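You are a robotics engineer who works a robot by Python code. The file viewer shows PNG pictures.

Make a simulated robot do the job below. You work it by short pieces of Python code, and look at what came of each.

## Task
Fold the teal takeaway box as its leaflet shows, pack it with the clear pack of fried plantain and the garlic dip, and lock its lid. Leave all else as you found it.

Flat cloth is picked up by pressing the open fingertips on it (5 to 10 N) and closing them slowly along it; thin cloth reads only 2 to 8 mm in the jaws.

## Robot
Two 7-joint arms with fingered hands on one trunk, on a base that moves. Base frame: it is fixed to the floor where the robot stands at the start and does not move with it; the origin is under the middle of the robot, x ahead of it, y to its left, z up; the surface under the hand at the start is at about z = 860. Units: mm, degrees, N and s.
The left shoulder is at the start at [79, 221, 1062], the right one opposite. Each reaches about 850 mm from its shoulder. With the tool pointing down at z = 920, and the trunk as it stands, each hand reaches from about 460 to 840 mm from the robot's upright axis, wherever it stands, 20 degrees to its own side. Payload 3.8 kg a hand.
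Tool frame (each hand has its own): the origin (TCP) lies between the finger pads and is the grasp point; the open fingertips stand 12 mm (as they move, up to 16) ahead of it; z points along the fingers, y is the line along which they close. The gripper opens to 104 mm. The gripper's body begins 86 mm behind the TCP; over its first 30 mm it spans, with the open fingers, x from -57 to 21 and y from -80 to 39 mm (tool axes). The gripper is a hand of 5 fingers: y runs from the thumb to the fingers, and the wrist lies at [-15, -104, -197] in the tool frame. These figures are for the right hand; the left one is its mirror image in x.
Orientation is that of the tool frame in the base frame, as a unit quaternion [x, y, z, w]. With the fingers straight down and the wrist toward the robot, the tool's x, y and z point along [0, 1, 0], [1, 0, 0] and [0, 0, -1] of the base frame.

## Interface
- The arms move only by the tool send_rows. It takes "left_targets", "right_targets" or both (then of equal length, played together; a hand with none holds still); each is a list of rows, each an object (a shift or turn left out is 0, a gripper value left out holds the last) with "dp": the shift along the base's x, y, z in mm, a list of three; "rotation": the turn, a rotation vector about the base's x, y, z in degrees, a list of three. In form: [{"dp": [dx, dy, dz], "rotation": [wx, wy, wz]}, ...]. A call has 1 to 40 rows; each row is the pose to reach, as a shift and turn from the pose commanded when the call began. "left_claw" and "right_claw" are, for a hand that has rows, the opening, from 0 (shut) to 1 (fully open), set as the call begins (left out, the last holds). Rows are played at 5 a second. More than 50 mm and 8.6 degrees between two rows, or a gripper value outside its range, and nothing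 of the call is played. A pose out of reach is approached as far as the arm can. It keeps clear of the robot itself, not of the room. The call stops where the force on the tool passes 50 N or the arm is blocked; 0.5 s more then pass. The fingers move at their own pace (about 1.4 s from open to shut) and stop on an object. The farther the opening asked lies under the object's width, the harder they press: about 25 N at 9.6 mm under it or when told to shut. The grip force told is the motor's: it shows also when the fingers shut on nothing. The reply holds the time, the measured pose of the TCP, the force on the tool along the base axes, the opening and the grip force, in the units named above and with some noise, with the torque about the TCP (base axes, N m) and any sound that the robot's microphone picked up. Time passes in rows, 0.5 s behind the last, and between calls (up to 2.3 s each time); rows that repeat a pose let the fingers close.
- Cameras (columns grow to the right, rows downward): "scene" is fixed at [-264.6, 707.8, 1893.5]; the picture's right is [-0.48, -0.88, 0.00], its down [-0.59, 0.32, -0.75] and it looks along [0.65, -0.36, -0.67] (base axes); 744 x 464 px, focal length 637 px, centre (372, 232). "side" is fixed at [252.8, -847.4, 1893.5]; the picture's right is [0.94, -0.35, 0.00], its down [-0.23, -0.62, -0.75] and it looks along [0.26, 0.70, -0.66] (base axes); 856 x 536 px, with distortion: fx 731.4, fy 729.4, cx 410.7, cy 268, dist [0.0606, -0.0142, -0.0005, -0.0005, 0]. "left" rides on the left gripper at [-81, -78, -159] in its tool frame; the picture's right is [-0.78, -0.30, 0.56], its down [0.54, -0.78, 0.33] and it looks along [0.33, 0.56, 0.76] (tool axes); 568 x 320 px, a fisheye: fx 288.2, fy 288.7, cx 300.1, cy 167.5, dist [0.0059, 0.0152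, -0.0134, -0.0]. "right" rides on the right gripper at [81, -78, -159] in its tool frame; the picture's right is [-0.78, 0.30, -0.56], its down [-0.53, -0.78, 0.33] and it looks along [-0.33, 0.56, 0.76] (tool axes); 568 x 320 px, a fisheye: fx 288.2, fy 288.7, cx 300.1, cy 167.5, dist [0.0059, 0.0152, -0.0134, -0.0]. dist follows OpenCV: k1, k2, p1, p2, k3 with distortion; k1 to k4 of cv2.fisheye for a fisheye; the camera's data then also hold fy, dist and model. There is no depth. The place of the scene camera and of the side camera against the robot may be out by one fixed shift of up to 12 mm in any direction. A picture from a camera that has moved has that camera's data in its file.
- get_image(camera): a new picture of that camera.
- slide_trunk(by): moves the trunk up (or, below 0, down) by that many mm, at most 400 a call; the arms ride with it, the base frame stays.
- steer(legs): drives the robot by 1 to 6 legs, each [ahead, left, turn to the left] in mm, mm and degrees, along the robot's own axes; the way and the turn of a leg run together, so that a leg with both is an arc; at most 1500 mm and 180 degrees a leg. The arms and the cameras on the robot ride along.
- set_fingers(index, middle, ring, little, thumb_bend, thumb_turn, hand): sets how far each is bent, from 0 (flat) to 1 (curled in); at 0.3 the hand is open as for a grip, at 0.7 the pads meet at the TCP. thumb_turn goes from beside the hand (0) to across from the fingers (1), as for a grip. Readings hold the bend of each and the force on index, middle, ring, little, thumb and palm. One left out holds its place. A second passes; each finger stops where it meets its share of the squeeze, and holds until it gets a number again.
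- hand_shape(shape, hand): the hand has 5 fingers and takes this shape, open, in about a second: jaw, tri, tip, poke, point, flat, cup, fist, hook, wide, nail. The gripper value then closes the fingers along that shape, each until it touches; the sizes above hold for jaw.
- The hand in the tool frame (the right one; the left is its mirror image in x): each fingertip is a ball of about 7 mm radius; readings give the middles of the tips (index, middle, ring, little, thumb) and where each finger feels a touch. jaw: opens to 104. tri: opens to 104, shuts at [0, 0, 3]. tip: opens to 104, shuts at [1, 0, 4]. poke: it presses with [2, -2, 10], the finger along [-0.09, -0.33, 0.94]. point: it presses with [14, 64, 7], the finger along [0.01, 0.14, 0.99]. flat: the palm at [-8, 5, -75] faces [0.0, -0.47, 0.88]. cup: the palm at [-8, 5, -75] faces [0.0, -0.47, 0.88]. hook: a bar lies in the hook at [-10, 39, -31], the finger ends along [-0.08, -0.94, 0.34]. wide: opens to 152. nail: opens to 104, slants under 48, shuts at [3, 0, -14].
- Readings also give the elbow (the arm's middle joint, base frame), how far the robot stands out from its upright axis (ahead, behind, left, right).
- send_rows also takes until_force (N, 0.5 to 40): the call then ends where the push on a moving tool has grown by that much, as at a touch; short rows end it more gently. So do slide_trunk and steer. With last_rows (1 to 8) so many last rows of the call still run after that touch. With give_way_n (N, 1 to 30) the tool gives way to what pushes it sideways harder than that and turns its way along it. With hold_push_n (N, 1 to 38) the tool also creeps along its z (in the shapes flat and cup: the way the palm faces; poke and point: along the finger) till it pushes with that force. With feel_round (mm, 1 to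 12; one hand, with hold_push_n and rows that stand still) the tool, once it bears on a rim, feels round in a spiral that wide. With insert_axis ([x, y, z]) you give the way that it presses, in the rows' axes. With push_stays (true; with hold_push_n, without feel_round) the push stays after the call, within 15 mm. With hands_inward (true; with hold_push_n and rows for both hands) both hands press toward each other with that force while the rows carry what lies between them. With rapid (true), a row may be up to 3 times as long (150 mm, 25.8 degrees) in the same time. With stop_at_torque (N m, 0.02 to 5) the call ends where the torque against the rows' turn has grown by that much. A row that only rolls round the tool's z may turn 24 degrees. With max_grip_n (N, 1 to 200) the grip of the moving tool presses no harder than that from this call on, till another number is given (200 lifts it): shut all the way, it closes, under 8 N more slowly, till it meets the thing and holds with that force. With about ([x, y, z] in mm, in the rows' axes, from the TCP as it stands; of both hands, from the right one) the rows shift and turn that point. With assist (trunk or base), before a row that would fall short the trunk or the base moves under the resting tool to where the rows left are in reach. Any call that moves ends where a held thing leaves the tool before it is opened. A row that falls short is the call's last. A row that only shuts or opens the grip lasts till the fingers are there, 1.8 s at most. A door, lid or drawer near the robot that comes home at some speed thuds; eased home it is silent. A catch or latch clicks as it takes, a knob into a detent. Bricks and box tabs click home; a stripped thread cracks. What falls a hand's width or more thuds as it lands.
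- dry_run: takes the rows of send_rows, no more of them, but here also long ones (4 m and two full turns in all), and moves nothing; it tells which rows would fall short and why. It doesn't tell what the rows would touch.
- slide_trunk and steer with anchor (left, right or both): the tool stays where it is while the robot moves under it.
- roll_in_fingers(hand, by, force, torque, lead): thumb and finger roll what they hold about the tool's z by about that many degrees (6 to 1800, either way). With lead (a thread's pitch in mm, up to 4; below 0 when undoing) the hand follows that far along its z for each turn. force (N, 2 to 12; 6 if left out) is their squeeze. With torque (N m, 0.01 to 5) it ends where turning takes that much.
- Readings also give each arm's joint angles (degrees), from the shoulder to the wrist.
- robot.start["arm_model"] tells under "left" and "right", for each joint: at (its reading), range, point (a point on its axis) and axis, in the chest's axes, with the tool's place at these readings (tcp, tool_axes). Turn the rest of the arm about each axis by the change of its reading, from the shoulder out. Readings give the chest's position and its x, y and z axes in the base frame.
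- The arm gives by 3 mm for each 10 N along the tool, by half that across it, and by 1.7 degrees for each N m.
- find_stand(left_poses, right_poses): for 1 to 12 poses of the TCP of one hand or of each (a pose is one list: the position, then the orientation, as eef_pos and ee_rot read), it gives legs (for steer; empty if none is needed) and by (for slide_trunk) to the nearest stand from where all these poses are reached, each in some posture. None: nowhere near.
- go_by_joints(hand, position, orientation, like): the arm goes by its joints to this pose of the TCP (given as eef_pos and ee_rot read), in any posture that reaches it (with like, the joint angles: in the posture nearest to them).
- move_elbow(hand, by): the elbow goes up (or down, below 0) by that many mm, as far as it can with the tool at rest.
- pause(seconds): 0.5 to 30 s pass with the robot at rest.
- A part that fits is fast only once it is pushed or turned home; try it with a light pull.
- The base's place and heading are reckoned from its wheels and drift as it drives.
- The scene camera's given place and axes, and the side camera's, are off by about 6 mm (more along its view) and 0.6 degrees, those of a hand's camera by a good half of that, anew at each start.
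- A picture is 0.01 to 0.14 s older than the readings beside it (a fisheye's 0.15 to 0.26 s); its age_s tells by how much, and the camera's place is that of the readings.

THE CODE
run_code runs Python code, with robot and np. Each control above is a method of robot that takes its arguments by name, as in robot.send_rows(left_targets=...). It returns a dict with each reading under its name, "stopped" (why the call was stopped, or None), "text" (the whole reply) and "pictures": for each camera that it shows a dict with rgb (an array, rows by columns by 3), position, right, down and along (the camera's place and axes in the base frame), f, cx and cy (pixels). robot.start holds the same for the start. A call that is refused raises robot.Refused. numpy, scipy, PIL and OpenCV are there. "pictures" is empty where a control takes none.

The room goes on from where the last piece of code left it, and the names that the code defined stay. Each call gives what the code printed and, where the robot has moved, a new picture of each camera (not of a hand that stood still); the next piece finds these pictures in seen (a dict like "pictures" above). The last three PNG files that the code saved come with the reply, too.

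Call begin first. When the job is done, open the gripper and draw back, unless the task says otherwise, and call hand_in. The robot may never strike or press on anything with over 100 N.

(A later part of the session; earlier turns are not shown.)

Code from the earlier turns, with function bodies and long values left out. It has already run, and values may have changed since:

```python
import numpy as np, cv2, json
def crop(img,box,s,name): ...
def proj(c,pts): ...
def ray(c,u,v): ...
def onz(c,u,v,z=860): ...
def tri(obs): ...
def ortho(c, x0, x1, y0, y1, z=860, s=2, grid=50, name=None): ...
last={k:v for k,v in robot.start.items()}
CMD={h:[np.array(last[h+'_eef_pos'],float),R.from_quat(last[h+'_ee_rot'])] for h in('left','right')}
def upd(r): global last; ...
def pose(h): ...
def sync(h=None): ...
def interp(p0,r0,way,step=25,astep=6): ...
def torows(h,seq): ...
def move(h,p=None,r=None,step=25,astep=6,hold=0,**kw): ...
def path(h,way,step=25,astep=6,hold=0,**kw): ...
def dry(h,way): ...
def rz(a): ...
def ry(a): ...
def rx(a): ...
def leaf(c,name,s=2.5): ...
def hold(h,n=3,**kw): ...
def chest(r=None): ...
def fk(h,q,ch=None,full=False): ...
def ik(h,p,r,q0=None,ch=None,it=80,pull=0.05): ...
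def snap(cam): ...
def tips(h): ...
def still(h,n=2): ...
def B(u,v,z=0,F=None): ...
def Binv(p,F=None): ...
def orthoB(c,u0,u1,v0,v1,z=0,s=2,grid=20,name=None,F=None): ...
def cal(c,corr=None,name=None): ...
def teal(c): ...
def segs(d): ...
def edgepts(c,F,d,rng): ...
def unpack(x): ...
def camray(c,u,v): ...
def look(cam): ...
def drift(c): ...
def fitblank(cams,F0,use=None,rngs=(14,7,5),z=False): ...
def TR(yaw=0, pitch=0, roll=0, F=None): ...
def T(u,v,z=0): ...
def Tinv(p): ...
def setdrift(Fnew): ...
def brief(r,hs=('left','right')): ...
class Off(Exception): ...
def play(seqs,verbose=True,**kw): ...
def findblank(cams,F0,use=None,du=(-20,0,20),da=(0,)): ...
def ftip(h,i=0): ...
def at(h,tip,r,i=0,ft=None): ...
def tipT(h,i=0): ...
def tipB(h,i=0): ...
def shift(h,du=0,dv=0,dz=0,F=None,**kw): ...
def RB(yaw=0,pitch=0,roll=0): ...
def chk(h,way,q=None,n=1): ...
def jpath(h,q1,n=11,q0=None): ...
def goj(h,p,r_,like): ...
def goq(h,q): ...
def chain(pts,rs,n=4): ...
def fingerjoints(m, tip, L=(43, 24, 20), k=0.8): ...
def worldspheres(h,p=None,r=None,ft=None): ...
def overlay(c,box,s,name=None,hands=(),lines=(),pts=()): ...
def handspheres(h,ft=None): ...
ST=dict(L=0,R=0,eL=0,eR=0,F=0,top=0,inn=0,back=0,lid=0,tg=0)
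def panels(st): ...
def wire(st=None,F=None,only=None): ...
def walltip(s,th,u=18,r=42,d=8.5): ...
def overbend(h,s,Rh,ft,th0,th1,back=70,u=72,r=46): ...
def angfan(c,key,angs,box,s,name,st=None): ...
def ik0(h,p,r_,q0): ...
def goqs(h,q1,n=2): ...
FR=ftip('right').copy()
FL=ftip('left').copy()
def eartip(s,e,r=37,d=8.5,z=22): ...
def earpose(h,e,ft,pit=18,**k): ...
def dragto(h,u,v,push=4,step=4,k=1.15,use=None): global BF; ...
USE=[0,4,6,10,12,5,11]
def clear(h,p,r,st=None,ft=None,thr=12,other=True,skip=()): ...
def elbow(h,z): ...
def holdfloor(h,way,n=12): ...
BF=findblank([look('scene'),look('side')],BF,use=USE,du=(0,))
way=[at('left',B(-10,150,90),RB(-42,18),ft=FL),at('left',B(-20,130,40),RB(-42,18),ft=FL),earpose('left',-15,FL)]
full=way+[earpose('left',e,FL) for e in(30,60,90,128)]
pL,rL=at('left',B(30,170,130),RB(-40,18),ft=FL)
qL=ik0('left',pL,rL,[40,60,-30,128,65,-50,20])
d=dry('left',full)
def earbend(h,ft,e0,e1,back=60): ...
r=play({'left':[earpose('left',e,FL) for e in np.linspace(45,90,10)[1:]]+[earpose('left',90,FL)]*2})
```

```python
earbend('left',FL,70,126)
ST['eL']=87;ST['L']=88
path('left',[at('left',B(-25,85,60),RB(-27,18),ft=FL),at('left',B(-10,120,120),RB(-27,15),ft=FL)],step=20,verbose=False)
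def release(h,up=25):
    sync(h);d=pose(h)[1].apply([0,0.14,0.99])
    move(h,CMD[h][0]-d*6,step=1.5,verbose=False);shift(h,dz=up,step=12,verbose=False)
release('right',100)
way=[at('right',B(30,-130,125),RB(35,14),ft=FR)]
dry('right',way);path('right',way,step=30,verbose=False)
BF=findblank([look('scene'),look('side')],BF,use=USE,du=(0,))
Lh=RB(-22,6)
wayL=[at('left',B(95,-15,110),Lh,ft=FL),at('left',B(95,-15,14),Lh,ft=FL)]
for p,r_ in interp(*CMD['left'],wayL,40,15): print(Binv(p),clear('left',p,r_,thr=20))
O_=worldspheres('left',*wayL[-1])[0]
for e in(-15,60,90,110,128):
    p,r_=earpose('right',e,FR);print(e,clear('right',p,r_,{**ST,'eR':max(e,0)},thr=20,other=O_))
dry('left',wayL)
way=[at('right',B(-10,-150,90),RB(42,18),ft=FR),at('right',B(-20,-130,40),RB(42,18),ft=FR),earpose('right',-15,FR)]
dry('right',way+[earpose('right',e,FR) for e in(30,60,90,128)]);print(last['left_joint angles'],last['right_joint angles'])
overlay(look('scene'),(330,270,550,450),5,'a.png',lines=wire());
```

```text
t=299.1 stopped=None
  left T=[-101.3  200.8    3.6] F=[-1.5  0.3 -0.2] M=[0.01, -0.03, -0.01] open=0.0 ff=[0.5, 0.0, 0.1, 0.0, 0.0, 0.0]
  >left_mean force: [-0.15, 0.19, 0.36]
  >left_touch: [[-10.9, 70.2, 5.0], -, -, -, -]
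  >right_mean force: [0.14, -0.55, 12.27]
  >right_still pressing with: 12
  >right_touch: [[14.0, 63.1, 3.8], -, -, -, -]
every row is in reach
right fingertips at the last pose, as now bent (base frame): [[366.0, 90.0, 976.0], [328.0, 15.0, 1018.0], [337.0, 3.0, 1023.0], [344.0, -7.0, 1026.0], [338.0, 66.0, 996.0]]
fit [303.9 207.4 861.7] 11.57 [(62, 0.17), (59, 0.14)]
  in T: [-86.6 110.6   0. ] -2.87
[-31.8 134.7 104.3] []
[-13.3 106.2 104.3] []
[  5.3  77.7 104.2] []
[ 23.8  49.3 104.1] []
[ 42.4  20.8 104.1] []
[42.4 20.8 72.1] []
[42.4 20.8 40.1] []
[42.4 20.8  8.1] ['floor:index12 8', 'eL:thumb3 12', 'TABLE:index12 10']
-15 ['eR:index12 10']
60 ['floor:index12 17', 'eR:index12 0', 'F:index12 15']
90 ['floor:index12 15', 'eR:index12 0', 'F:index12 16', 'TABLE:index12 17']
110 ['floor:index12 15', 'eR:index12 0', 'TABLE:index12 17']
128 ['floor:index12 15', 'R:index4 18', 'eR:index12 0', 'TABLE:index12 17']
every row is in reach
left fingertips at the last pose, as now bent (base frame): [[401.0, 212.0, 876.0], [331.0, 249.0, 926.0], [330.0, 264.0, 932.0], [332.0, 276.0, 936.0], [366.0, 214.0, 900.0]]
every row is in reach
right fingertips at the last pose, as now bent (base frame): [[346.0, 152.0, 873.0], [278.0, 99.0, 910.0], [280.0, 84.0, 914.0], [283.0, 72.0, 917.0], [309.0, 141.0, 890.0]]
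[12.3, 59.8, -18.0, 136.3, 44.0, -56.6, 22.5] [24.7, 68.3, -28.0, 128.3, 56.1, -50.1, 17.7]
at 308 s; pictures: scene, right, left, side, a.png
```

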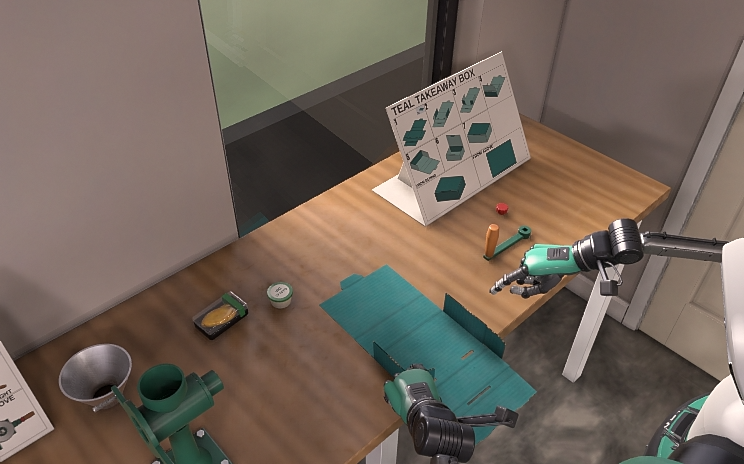

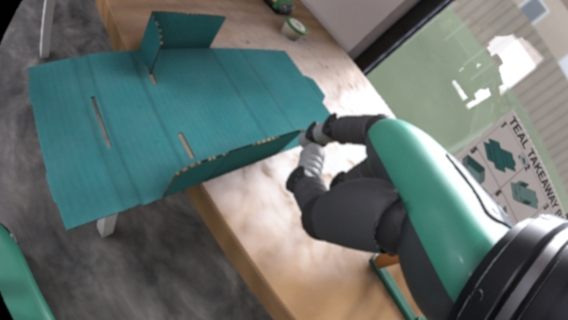

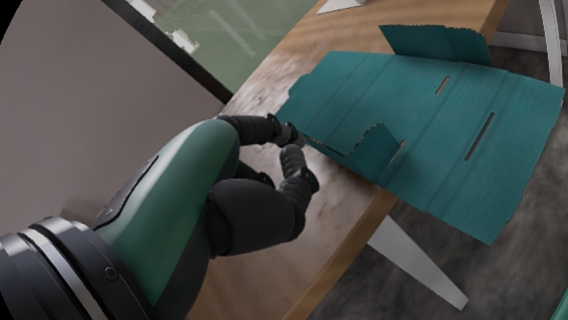

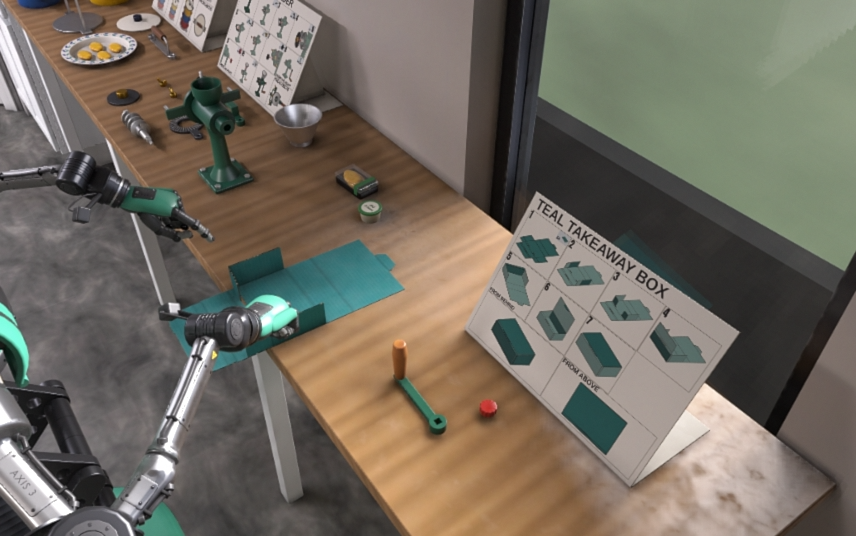

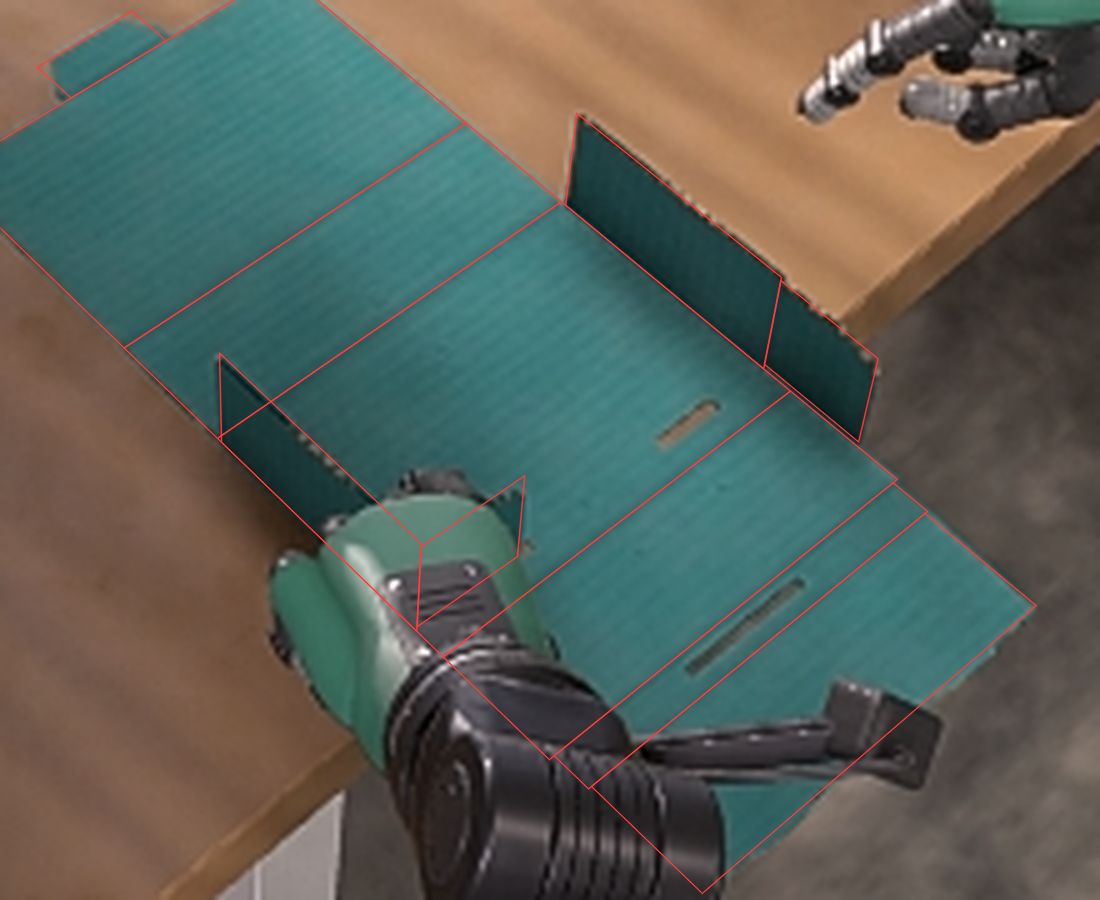

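```python
wayL=[at('left',B(102,-15,110),Lh,ft=FL),at('left',B(102,-15,14),Lh,ft=FL)]
holdfloor('left',wayL,10)
BF=findblank([look('scene'),look('side')],BF,use=USE,du=(0,))
way=[at('right',B(-10,-150,90),RB(42,18),ft=FR),at('right',B(-20,-130,40),RB(42,18),ft=FR),earpose('right',-15,FR)]
path('right',way,step=20,hold=1)
r=play({'right':[earpose('right',e,FR) for e in np.linspace(-15,90,22)[1:]]+[earpose('right',90,FR)]*2})
assert r['right_finger forces'][0]<2
earbend('right',FR,90,124)
angfan(look('left'),'eR',(80,90,100),(260,0,540,200),4,'a.png')
angfan(look('scene'),'eR',(80,90,100),(410,270,550,410),7,'b.png');
```

```text
t=315.1 stopped=None
  left T=[-33.3 129.   -4.7] F=[-2.7  2.   8.8] M=[-0.25, -0.57, 0.02] open=96.0 ff=[9.3, 0.0, 0.0, 0.0, 0.0, 0.1]
  >left_mean force: [-1.96, 0.55, 6.73]
  >left_still pressing with: 10
  >left_touch: [[-14.3, 63.5, 4.7], -, -, -, -]
  >right_mean force: [-0.06, -0.08, -0.17]
hold at [105.9 -15.6   3.5]
fit [304.4 207.2 861.7] 11.59 [(65, 0.18), (59, 0.17)]
  in T: [-86.1 110.3   0. ] -2.85
t=317.9 stopped=None
  right T=[-148.7  -51.7   -6.7] F=[0.2 0.6 0.8] M=[-0.01, 0.03, -0.02] open=0.0 ff=[0.0, 0.1, 0.0, 0.0, 0.0, 0.0]
  >left_still pressing with: 10
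  >left_touch: [[-15.5, 63.6, 4.3], -, -, -, -]
t=323.0 stopped=None
  right T=[-136.8   18.5   -6.4] F=[-0.1  0.   0.3] M=[0.01, -0.02, 0.0] open=96.0 ff=[0.4, 0.0, 0.0, 0.0, 0.0, 0.0]
  >left_mean force: [-1.32, 0.97, 10.3]
  >left_still pressing with: 10
  >left_touch: [[-14.7, 63.0, 4.4], -, -, -, -]
  >right_mean force: [-0.55, -0.45, -0.04]
  >right_touch: [[10.0, 68.7, 5.1], -, -, -, -]
t=325.4 stopped=None
  right T=[-118.4   24.    -6.1] F=[-0.8  0.6 -0.5] M=[0.04, -0.03, 0.06] open=96.0 ff=[0.7, 0.0, 0.1, 0.1, 0.0, 0.1]
  >left_mean force: [-0.93, 0.75, 10.41]
  >left_still pressing with: 10
  >left_touch: [[-14.5, 63.1, 5.8], -, -, -, -]
  >right_mean force: [-0.31, 0.09, 0.1]
  >right_touch: [[11.0, 68.2, 4.8], -, -, -, -]
at 328 s; pictures: scene, right, left, side, a.png, b.png
```

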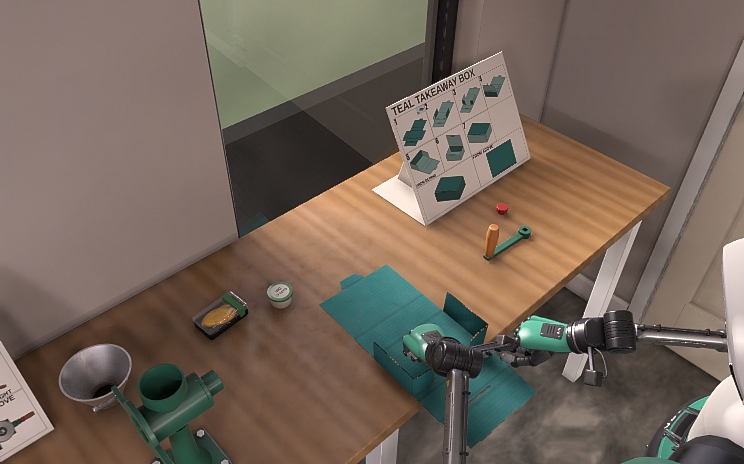

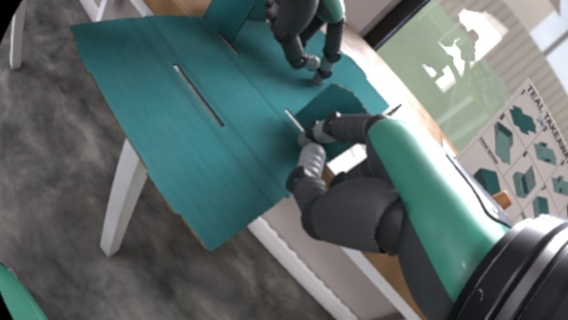

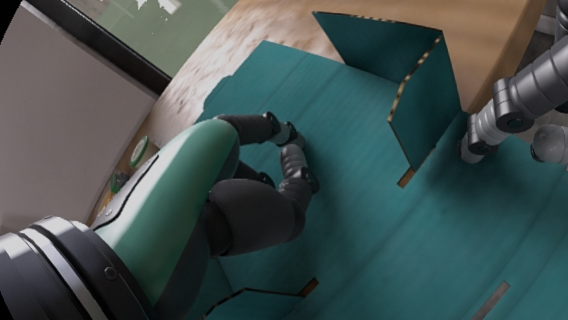

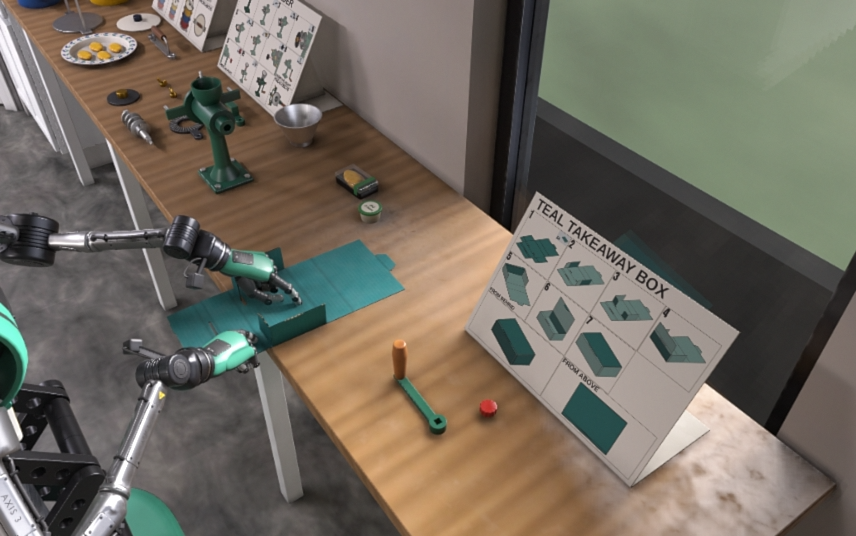

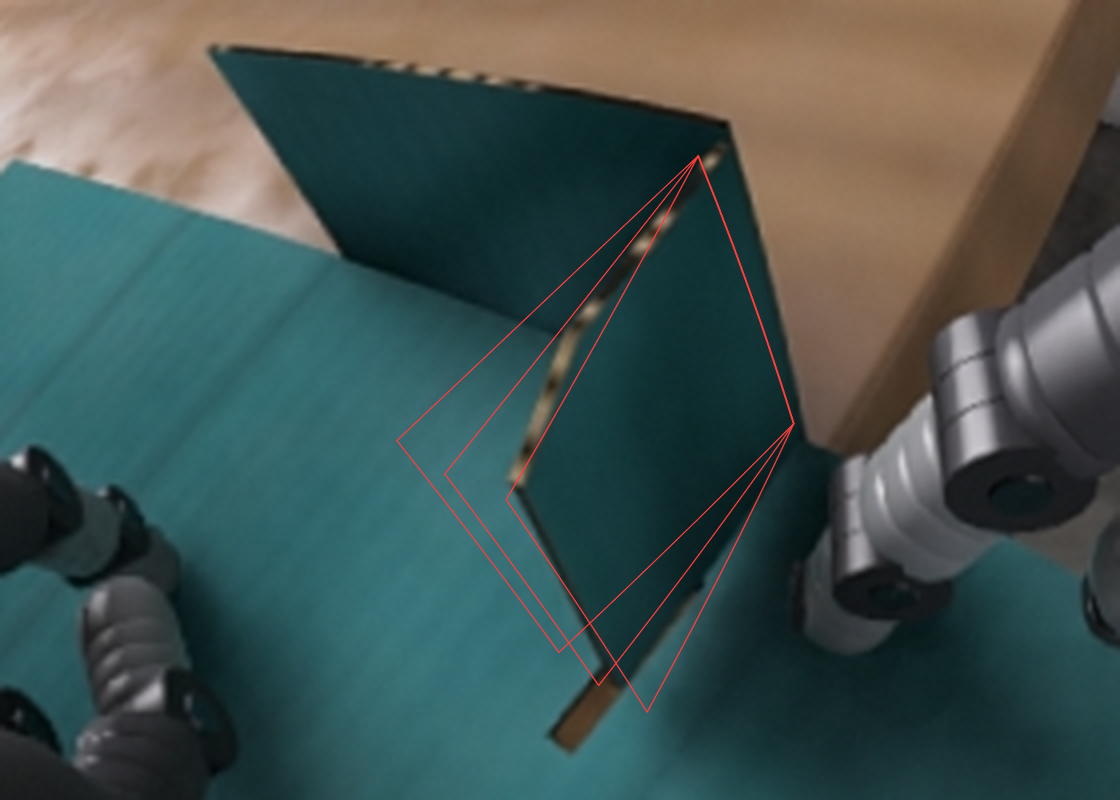

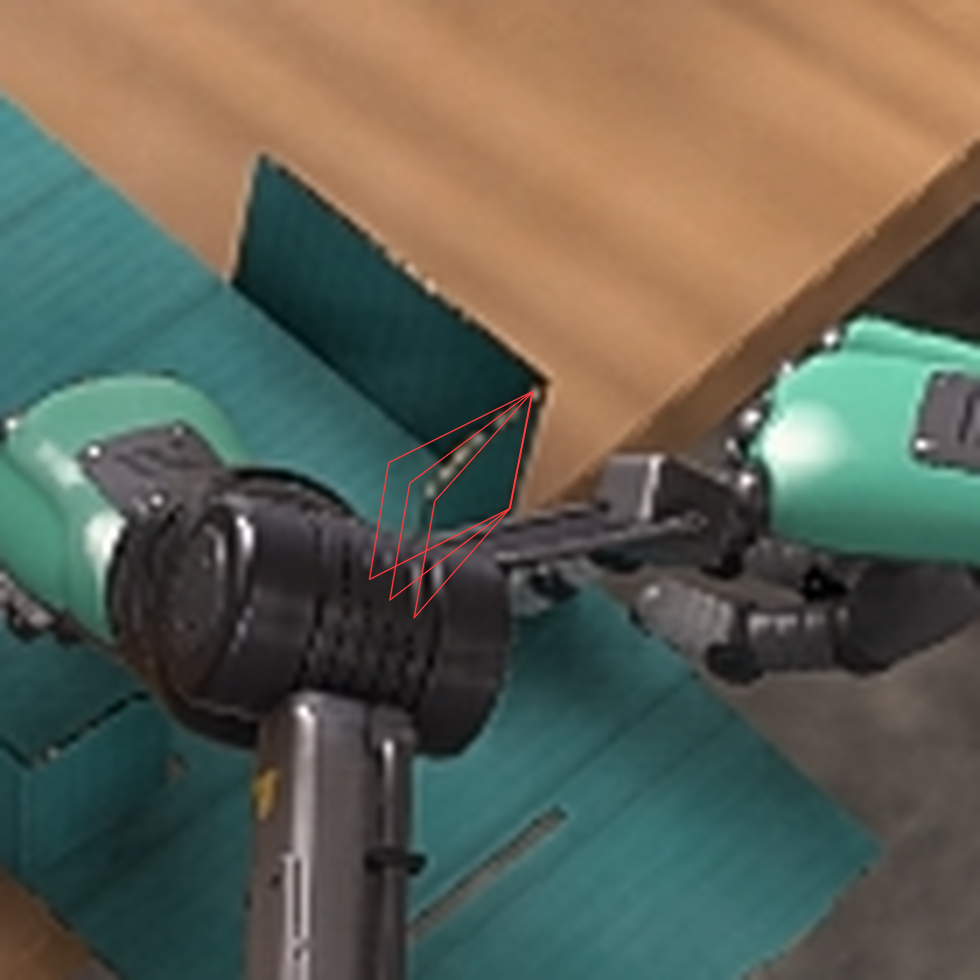

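```python
ST.update(eR=89,R=87.5)
path('right',[at('right',B(-25,-85,60),RB(27,18),ft=FR),at('right',B(-10,-170,130),RB(27,15),ft=FR)],step=20,verbose=False)
sts=[{**ST,'F':60},{**ST,'F':105}]+[{**ST,'F':104,'top':a} for a in(20,40,60,76)]+[{**ST,'F':100,'top':80,'inn':a} for a in(20,45,70)]
for yaw,pit,roll,v in((-90,3,0,0),(-90,3,0,-20),(-100,3,0,-10),(-90,0,10,0),(-90,0,-10,0),(-75,3,0,-10),(-80,5,0,-25)):
    p,r_=at('left',B(100,v,5),RB(yaw,pit,roll),ft=FL)
    res={}
    for s_ in sts:
        for e in clear('left',p,r_,s_,thr=18,other=False,skip=('floor','TABLE')):
            k=e.split(':')[0];val=float(e.split()[-1])
            if k not in res or val<res[k][0]:res[k]=(val,e)
    print(yaw,pit,roll,v,[x[1] for x in res.values()]);ik0('left',p,r_,last['left_joint angles'])
```

```text
-90 3 0 0 ['L:thumb3 -2', 'inn:thumb6 3']
[ 67.8  10.1 -52.6  37.8  88.5 -76.7 -78.9] 0.0 0.0 elbow [-263.7  370.1  231.4]
-90 3 0 -20 ['L:thumb2 13', 'inn:thumb6 3']
[ 68.2   7.8 -53.   36.7  87.9 -75.7 -77.9] 0.0 0.0 elbow [-262.2  358.1  232.6]
-100 3 0 -10 ['L:thumb3 8', 'inn:index4 11']
[ 73.1   2.5 -54.1  23.2  90.  -82.3 -92.1] 16.8 0.6 elbow [-253.3  330.4  255.5]
-90 0 10 0 ['L:thumb3 4', 'inn:thumb6 -5']
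[ 62.8  18.9 -55.1  58.5  83.5 -68.6 -72.2] 0.0 0.0 elbow [-281.8  413.2  211.2]
-90 0 -10 0 ['L:thumb3 2', 'inn:thumb8 7']
[ 79.2  -5.1 -51.9   4.   86.9 -84.5 -87.4] 17.3 0.8 elbow [-248.7  292.7  287.7]
-75 3 0 -10 ['L:thumb3 7', 'inn:thumb2 -13']
[ 58.9  19.8 -52.   62.4  80.9 -67.  -53.7] 0.0 0.0 elbow [-292.2  418.7  196.3]
-80 5 0 -25 ['L:thumb2 13', 'inn:thumb4 -10']
[ 61.   15.9 -52.3  55.   85.  -68.1 -62.1] 0.0 0.0 elbow [-283.   399.   202.6]
at 330 s; pictures: scene, right, side
```

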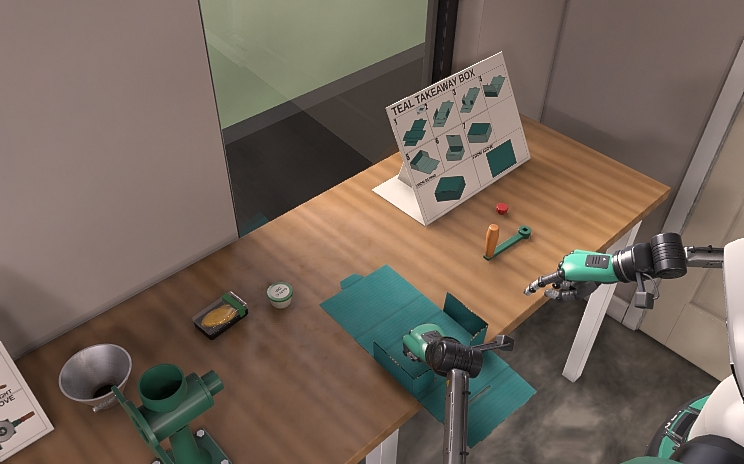

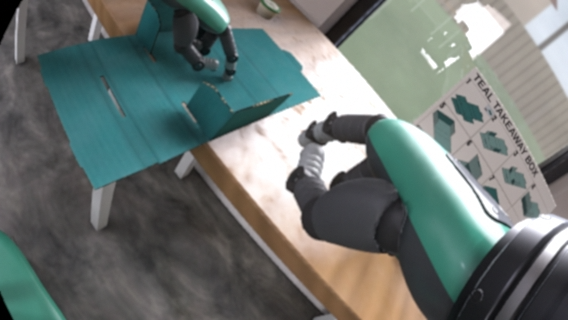

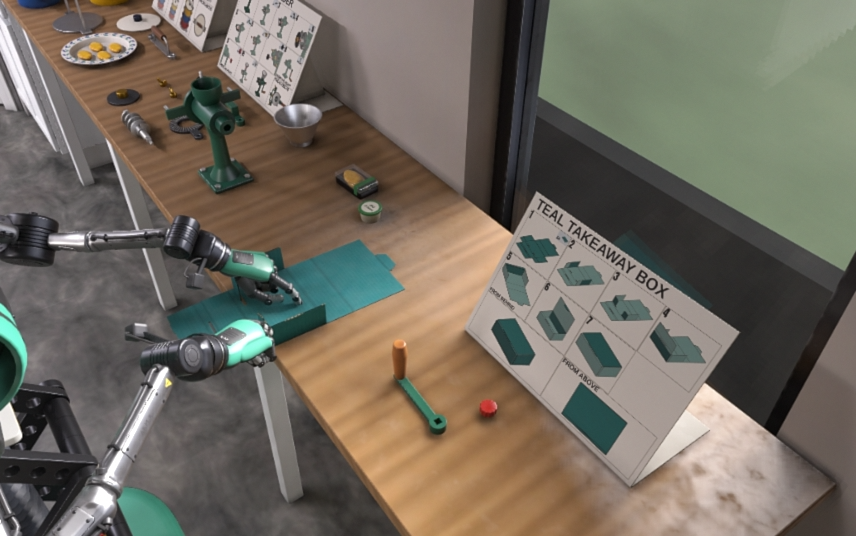

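```python
def release(h,up=25):
    sync(h);f=pose(h)[1].apply([0,1,0]);f[2]=0;f/=np.linalg.norm(f)
    move(h,CMD[h][0]+f*2+[0,0,7],step=2,verbose=False);shift(h,dz=up,step=15,verbose=False)
release('left',190)
shift('right',dz=90,verbose=False)
r=upd(robot.slide_trunk(by=-95));sync();brief(r);print(last['left_joint angles'],last['right_joint angles'])
BF=findblank([look('scene'),look('side')],BF,use=USE,du=(0,))
Lh=RB(-95,0)
wayL=[at('left',B(103,-15,115),Lh,ft=FL),at('left',B(103,-15,14),Lh,ft=FL)]
for p,r_ in interp(*CMD['left'],wayL,40,15): print(Binv(p),clear('left',p,r_,thr=20))
dry('left',wayL);chk('left',wayL)
```

```text
t=337.1 stopped=None
  left T=[-31.5 126.8  93.5] F=[ 0.2 -0.   0.5] M=[0.02, 0.0, -0.01] open=0.0 ff=[0.0, 0.1, 0.0, 0.1, 0.1, 0.1]
  right T=[-143.8  -98.    63.9] F=[ 0.2 -0.5 -0.7] M=[-0.01, 0.0, -0.02] open=0.0 ff=[0.0, 0.0, 0.0, 0.1, 0.0, 0.0]
  >the right hand was carried 10.0 mm aside
[56.3, 13.0, -35.2, 113.3, 27.3, -98.5, 24.0] [-4.3, 69.5, 20.3, 144.1, 64.9, -65.3, 24.1]
fit [304.1 207.3 861.7] 11.57 [(53, 0.17), (57, 0.17)]
  in T: [-86.4 110.4   0. ] -2.86
[67.6 24.5 97.9] []
[ 81.2  29.9 102.3] []
[ 94.7  35.3 106.8] []
[108.3  40.7 111.2] []
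[121.9  46.1 115.6] []
[121.9  46.1  81.9] []
[121.9  46.1  48.3] []
[121.9  46.1  14.6] ['floor:index12 7', 'TABLE:index12 9']
every row is in reach
left fingertips at the last pose, as now bent (base frame): [[407.0, 214.0, 874.0], [423.0, 286.0, 931.0], [438.0, 290.0, 937.0], [450.0, 292.0, 941.0], [400.0, 245.0, 901.0]]
[ 89.2  13.7 -49.6  55.6  90.9 -95.  -58.7] 0.0 0.0 elbow [-211.5  389.1  202.5] wrist [ 66.8 251.8 312.9]
[ 80.9  16.2 -55.4  57.2  91.3 -85.8 -64. ] 0.0 0.0 elbow [-222.8  399.9  160.1] wrist [ 66.8 251.8 211.9]
at 337 s; pictures: scene, right, left, side
```

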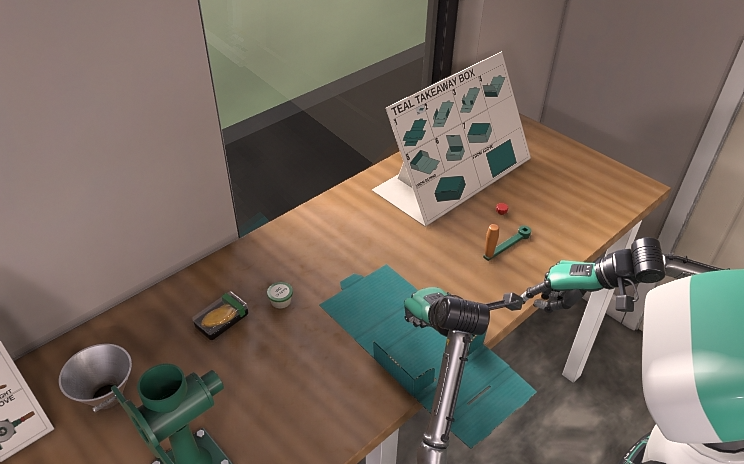

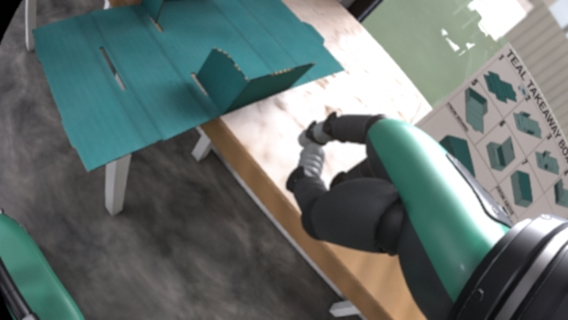

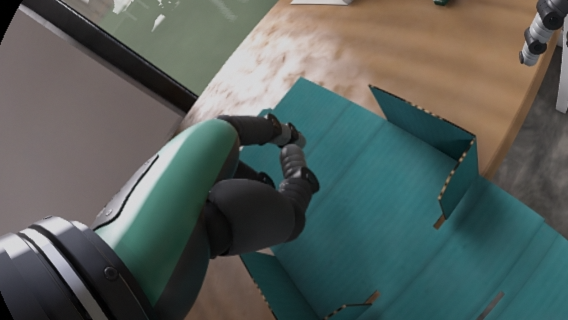

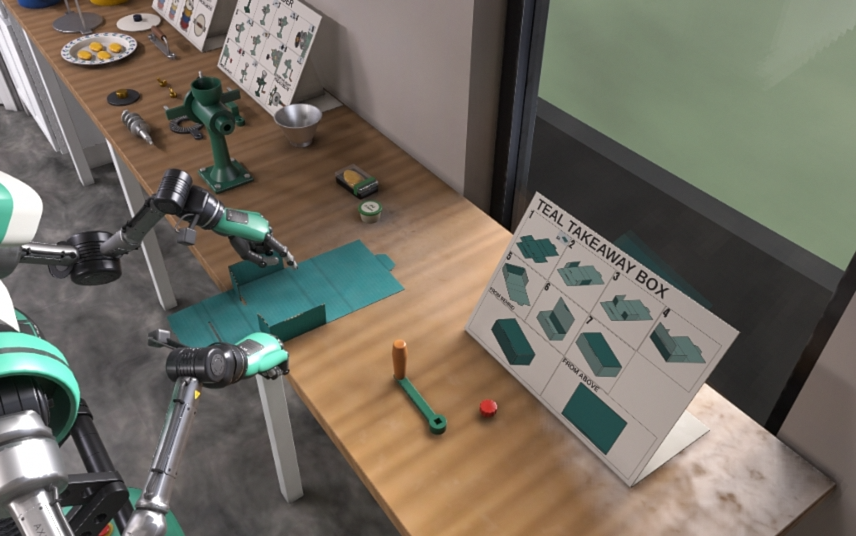

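```python
holdfloor('left',wayL,15)
BF=findblank([look('scene'),look('side')],BF,use=USE,du=(0,))
qlow=np.array([-15,62,15,125,25,20,10.])
jpath('right',qlow,7)
def fronttip(th,v=-25,r=47,d=8.5):
    t=np.radians(th);return B(-r*np.cos(t)-d*np.sin(t),v,r*np.sin(t)-d*np.cos(t)-0.5)
Rf=RB(18,90)
for th in(-20,0,20,40,60,80,104):
    p,r_=at('right',fronttip(th),Rf,ft=FR);print(th,clear('right',p,r_,{**ST,'F':max(th,0)},thr=15))
```

```text
t=344.8 stopped=None
  left T=[ 37.7 150.5   2.1] F=[ 1.1  3.6 13.6] M=[-0.92, 0.1, 0.02] open=0.0 ff=[13.4, 0.1, 0.0, 0.0, 0.1, 0.0]
  >left_mean force: [0.29, 4.02, 11.91]
  >left_still pressing with: 15
  >left_touch: [[-16.0, 66.8, 5.2], -, -, -, -]
  >right_mean force: [0.0, -0.06, 0.05]
hold at [102.5 -15.7   3.7]
fit [304.2 207.  861.7] 11.58 [(39, 0.18), (50, 0.16)]
  in T: [-86.5 110.1   0. ] -2.86
0.0 tcp [-144.4  -98.7   64.1] tip [-93.  -60.4  73.4] cam [-268.2  -69.6  211.6] wrist [-258.  -171.2  242.7] elbow [-495.7 -377.4  145.8]
0.2 tcp [-99.2 -99.6  80.7] tip [-51.6 -61.8 103. ] cam [-251.7  -80.9  200.4] wrist [-246.5 -184.3  226.2] elbow [-500.5 -375.2  139.6]
0.3 tcp [ -63.9 -105.3  100.3] tip [-22.9 -67.7 133.6] cam [-238.7  -93.5  185.3] wrist [-236.8 -197.7  208. ] elbow [-505.6 -372.8  133.7]
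0.5 tcp [ -39.9 -112.8  120.3] tip [ -8.1 -74.7 161.7] cam [-229.1 -106.7  166.3] wrist [-229.  -211.2  188.1] elbow [-511.  -370.3  128. ]
0.7 tcp [ -28.1 -119.4  138.1] tip [ -7.  -79.8 184.6] cam [-222.8 -120.5  143.7] wrist [-223.4 -224.7  166.7] elbow [-516.8 -367.6  122.6]
0.8 tcp [ -28.3 -123.2  151.3] tip [-19.  -81.2 199.7] cam [-219.9 -134.7  118. ] wrist [-220.1 -238.1  144.1] elbow [-522.9 -364.8  117.6]
1.0 tcp [ -39.9 -122.9  157.9] tip [-42.7 -78.7 205.1] cam [-220.4 -149.2   89.7] wrist [-219.2 -251.4  120.4] elbow [-529.3 -361.9  112.9]
-20 []
0 ['F:index12 1', 'top:index10 3', 'inn:index7 6']
20 ['F:index12 1', 'top:index11 5', 'inn:index8 13']
40 ['F:index12 1', 'top:index12 5']
60 ['F:index12 1', 'top:index12 5']
80 ['F:index12 1', 'top:index12 5']
104 ['floor:ring4 10', 'F:index12 1', 'top:index12 5']
at 345 s; pictures: scene, left, side
```

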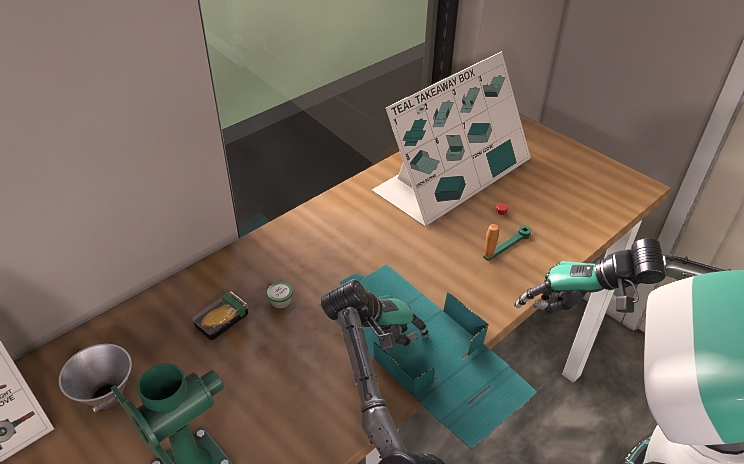

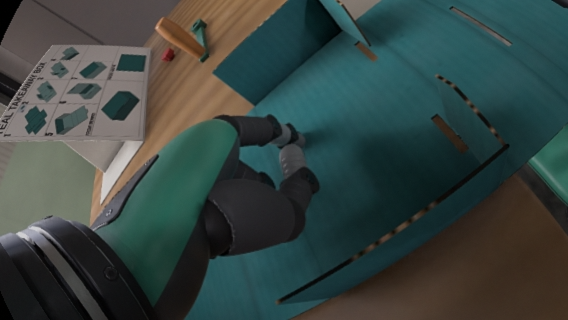

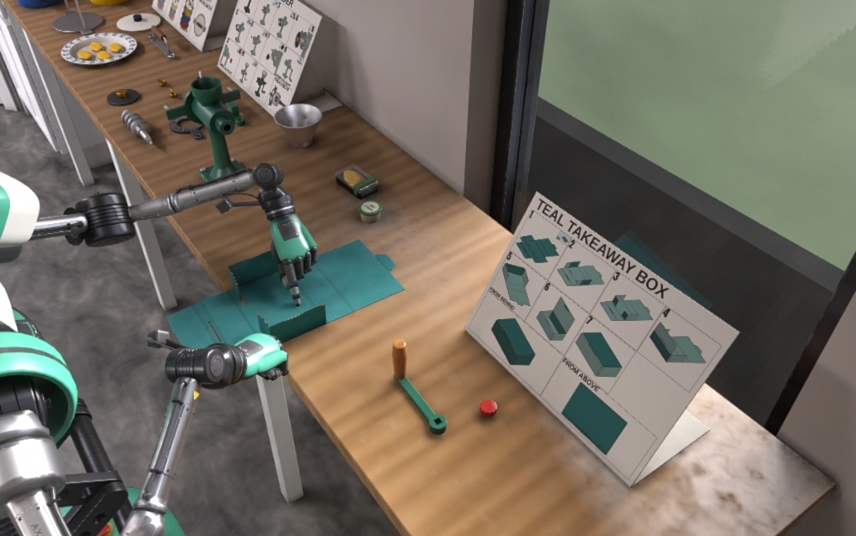

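```python
goq('right',qlow)
Rf=RB(18,90)
way=[at('right',B(-30,-220,140),RB(22,80),ft=FR),at('right',B(-35,-200,60),Rf,ft=FR),at('right',B(-35,-180,-30),Rf,ft=FR),at('right',B(-41,-25,-28),Rf,ft=FR)]
for p,r_ in interp(*CMD['right'],way,40,15):
    c_=clear('right',p,r_,thr=20)
    if c_:print(Binv(p),c_)
full=way+[at('right',fronttip(th),Rf,ft=FR) for th in(0,30,60,104)]
d=dry('right',full);chk('right',full)
```

```text
Traceback (most recent call last):
  File "code63", line 2, in <module>
    goq('right',qlow)
    ~~~^^^^^^^^^^^^^^
  File "code31", line 3, in goq
    p,Rt=fk(h,q);return goj(h,p,R.from_matrix(Rt),q)
                        ~~~^^^^^^^^^^^^^^^^^^^^^^^^^
  File "code29", line 4, in goj
    r=upd(robot.go_by_joints(hand=h,position=[float(x) for x in p],orientation=[float(x) for x in r_.as_quat()],like=[float(x) for x in like]))
          ~~~~~~~~~~~~~~~~~~^^^^^^^^^^^^^^^^^^^^^^^^^^^^^^^^^^^^^^^^^^^^^^^^^^^^^^^^^^^^^^^^^^^^^^^^^^^^^^^^^^^^^^^^^^^^^^^^^^^^^^^^^^^^^^^^^^
Refused: it found no way there; nothing moved
at 345 s; pictures: scene, side
```

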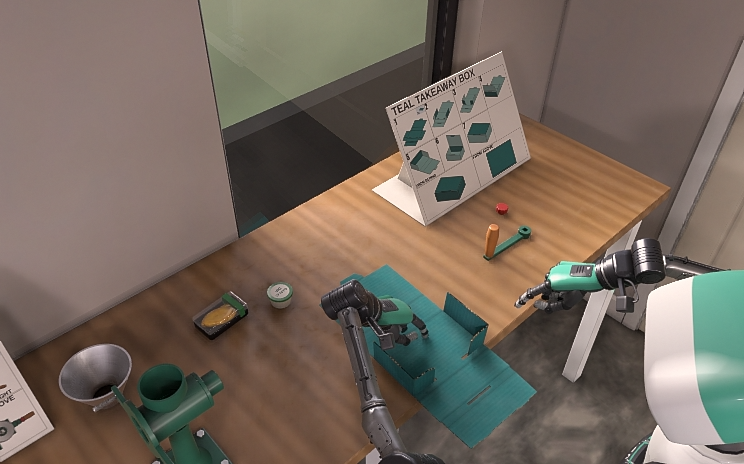

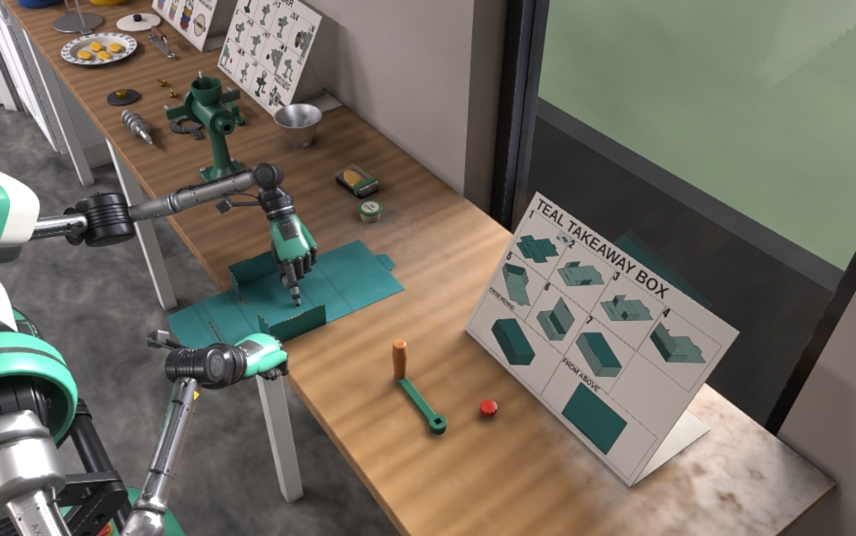

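```python
move('right',T(-70,-130,170),RB(25,25),step=30)
print(last['right_joint angles']);jpath('right',qlow,5)
goq('right',qlow)
Rf=RB(18,90)
way=[at('right',B(-30,-220,140),RB(22,80),ft=FR),at('right',B(-35,-200,60),Rf,ft=FR),at('right',B(-35,-180,-30),Rf,ft=FR),at('right',B(-41,-25,-28),Rf,ft=FR)]
for p,r_ in interp(*CMD['right'],way,40,15):
    c_=clear('right',p,r_,thr=20)
    if c_:print(Binv(p),c_)
full=way+[at('right',fronttip(th),Rf,ft=FR) for th in(0,30,60,104)]
d=dry('right',full);chk('right',full)
```

```text
t=346.3 stopped=None
  right T=[ -70.2 -130.1  170.4] F=[0.3 0.5 0.3] M=[0.02, 0.0, 0.0] open=0.0 ff=[0.0, 0.0, 0.1, 0.0, 0.0, 0.0]
  >left_still pressing with: 15
  >left_touch: [[-15.8, 66.6, 4.9], -, -, -, -]
[8.1, 73.1, 21.8, 134.3, 70.6, -56.3, 20.4]
0.0 tcp [ -71.3 -130.5  171. ] tip [-23.4 -95.4 196.7] cam [-229.2 -107.   282.5] wrist [-230.1 -211.   306.5] elbow [-474.  -382.8  167. ]
0.2 tcp [ -30.  -135.6  176.4] tip [   8.9 -100.7  214.6] cam [-211.8 -118.   244. ] wrist [-216.5 -222.8  263.9] elbow [-483.6 -378.6  150.8]
0.5 tcp [ -10.5 -139.5  178.5] tip [  16.2 -102.8  224.6] cam [-204.  -128.9  197.9] wrist [-209.7 -233.5  217.9] elbow [-496.2 -373.7  136. ]
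0.8 tcp [ -13.9 -136.1  173.4] tip [ -1.4 -95.7 222.4] cam [-206.6 -139.1  145.8] wrist [-210.3 -243.1  169.7] elbow [-511.4 -368.1  123.3]
1.0 tcp [ -39.8 -122.7  158. ] tip [-42.5 -78.5 205.1] cam [-220.2 -149.    89.7] wrist [-219.  -251.2  120.4] elbow [-529.1 -361.7  112.9]
Traceback (most recent call last):
  File "code64", line 4, in <module>
    goq('right',qlow)
    ~~~^^^^^^^^^^^^^^
  File "code31", line 3, in goq
    p,Rt=fk(h,q);return goj(h,p,R.from_matrix(Rt),q)
                        ~~~^^^^^^^^^^^^^^^^^^^^^^^^^
  File "code29", line 4, in goj
    r=upd(robot.go_by_joints(hand=h,position=[float(x) for x in p],orientation=[float(x) for x in r_.as_quat()],like=[float(x) for x in like]))
          ~~~~~~~~~~~~~~~~~~^^^^^^^^^^^^^^^^^^^^^^^^^^^^^^^^^^^^^^^^^^^^^^^^^^^^^^^^^^^^^^^^^^^^^^^^^^^^^^^^^^^^^^^^^^^^^^^^^^^^^^^^^^^^^^^^^^
Refused: it found no way there; nothing moved
at 346 s; pictures: scene, right, side
```

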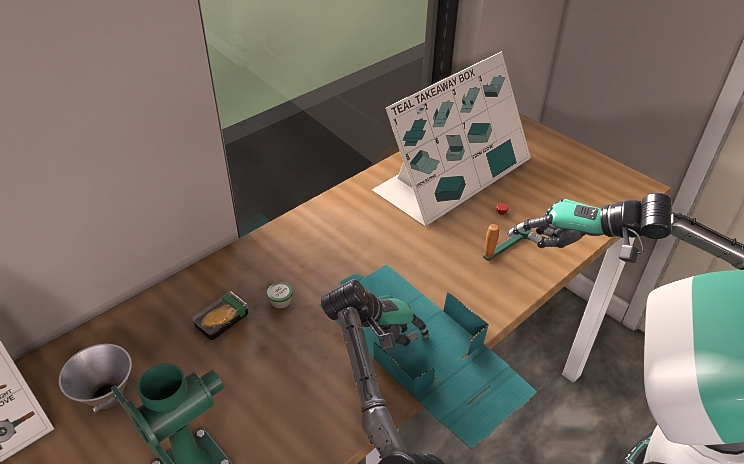

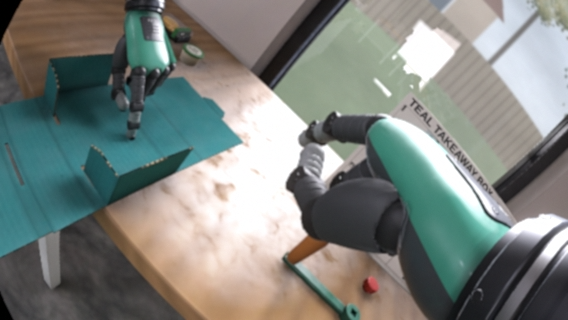

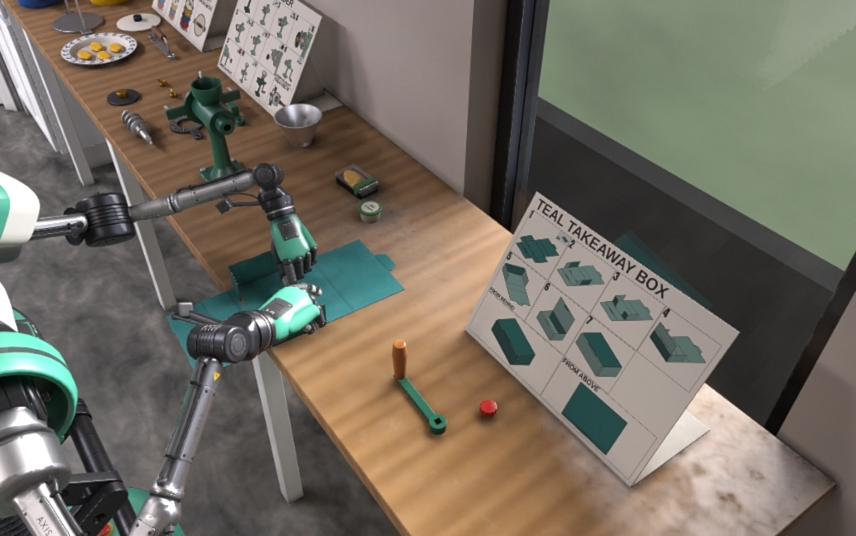

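```python
goqs('right',qlow,3)
Rf=RB(18,90)
way=[at('right',B(-30,-220,140),RB(22,80),ft=FR),at('right',B(-35,-200,60),Rf,ft=FR),at('right',B(-35,-180,-30),Rf,ft=FR),at('right',B(-41,-25,-28),Rf,ft=FR)]
for p,r_ in interp(*CMD['right'],way,40,15):
    c_=clear('right',p,r_,thr=20)
    if c_:print(Binv(p),c_)
full=way+[at('right',fronttip(th),Rf,ft=FR) for th in(0,30,60,104)]
d=dry('right',full);chk('right',full)
```

```text
t=347.6 stopped=None
  right T=[ -21.1 -138.2  178.2] F=[-0.1  0.   0.7] M=[-0.02, 0.02, 0.01] open=0.0 ff=[0.0, 0.0, 0.0, 0.1, 0.0, 0.1]
  >left_still pressing with: 15
  >left_touch: [[-17.0, 66.6, 3.7], -, -, -, -]
[-8.1, 75.5, 25.3, 131.2, 52.0, -25.9, 24.6] [-490.8 -387.5  180. ]
t=349.7 stopped=None
  right T=[ -10.8 -138.2  179. ] F=[-0.1  0.1  0. ] M=[0.02, 0.01, 0.01] open=0.0 ff=[0.0, 0.1, 0.0, 0.0, 0.0, 0.1]
  >left_still pressing with: 15
  >left_touch: [[-16.3, 67.5, 4.9], -, -, -, -]
[-12.3, 70.6, 20.0, 128.3, -17.7, -4.3, 74.3] [-503.9 -378.4  150.5]
t=351.5 stopped=None
  right T=[ -41.4 -124.   160.7] F=[ 0.5 -1.   1. ] M=[0.0, -0.01, -0.01] open=0.0 ff=[0.0, 0.0, 0.0, 0.1, 0.1, 0.1]
  >left_still pressing with: 15
  >left_touch: [[-16.4, 68.6, 3.6], -, -, -, -]
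[-15.3, 61.6, 15.7, 125.3, 24.0, 20.0, 11.0] [-530.8 -360.7  112. ]
every row is in reach
right fingertips at the last pose, as now bent (base frame): [[313.0, 185.0, 909.0], [274.0, 135.0, 839.0], [277.0, 119.0, 837.0], [281.0, 107.0, 836.0], [287.0, 175.0, 877.0]]
[-34.7  32.8  13.7 132.   21.   30.8  13. ] 0.0 0.0 elbow [-650.5 -263.7   52.8] wrist [-328.7 -208.5   10.1]
[-22.3  27.1  -4.5 111.1  19.2  52.6   1.6] 0.0 0.0 elbow [-616.2 -230.7    8. ] wrist [-314.1 -167.3 -106.7]
[-12.4  25.6 -16.1  90.5  19.6  65.9  -1.7] 0.0 0.0 elbow [-577.6 -218.3  -13.8] wrist [-313.1 -147.3 -196.7]
[ -4.1  15.2 -34.5  88.   22.3  62.9 -21.3] 0.0 0.0 elbow [-548.6 -160.2  -40.1] wrist [-311.4    7.8 -194.7]
[ -4.   19.6 -38.1  93.6  28.2  61.7 -26.5] 0.0 0.0 elbow [-547.9 -180.3  -35.1] wrist [-317.4    8.1 -175.7]
[ -3.6  22.7 -39.6  99.3  32.7  59.1 -30.5] 0.0 0.0 elbow [-545.3 -194.7  -31. ] wrist [-315.3    8.  -151.1]
[ -1.6  24.1 -40.  102.4  36.3  56.1 -32.9] 0.0 0.0 elbow [-535.1 -201.5  -30.1] wrist [-301.2    7.3 -130.8]
[  3.6  23.5 -39.6 100.6  39.2  53.2 -32.8] 0.0 0.0 elbow [-510.6 -198.8  -33.3] wrist [-267.3    5.6 -119.6]
at 352 s; pictures: scene, right, left, side
```

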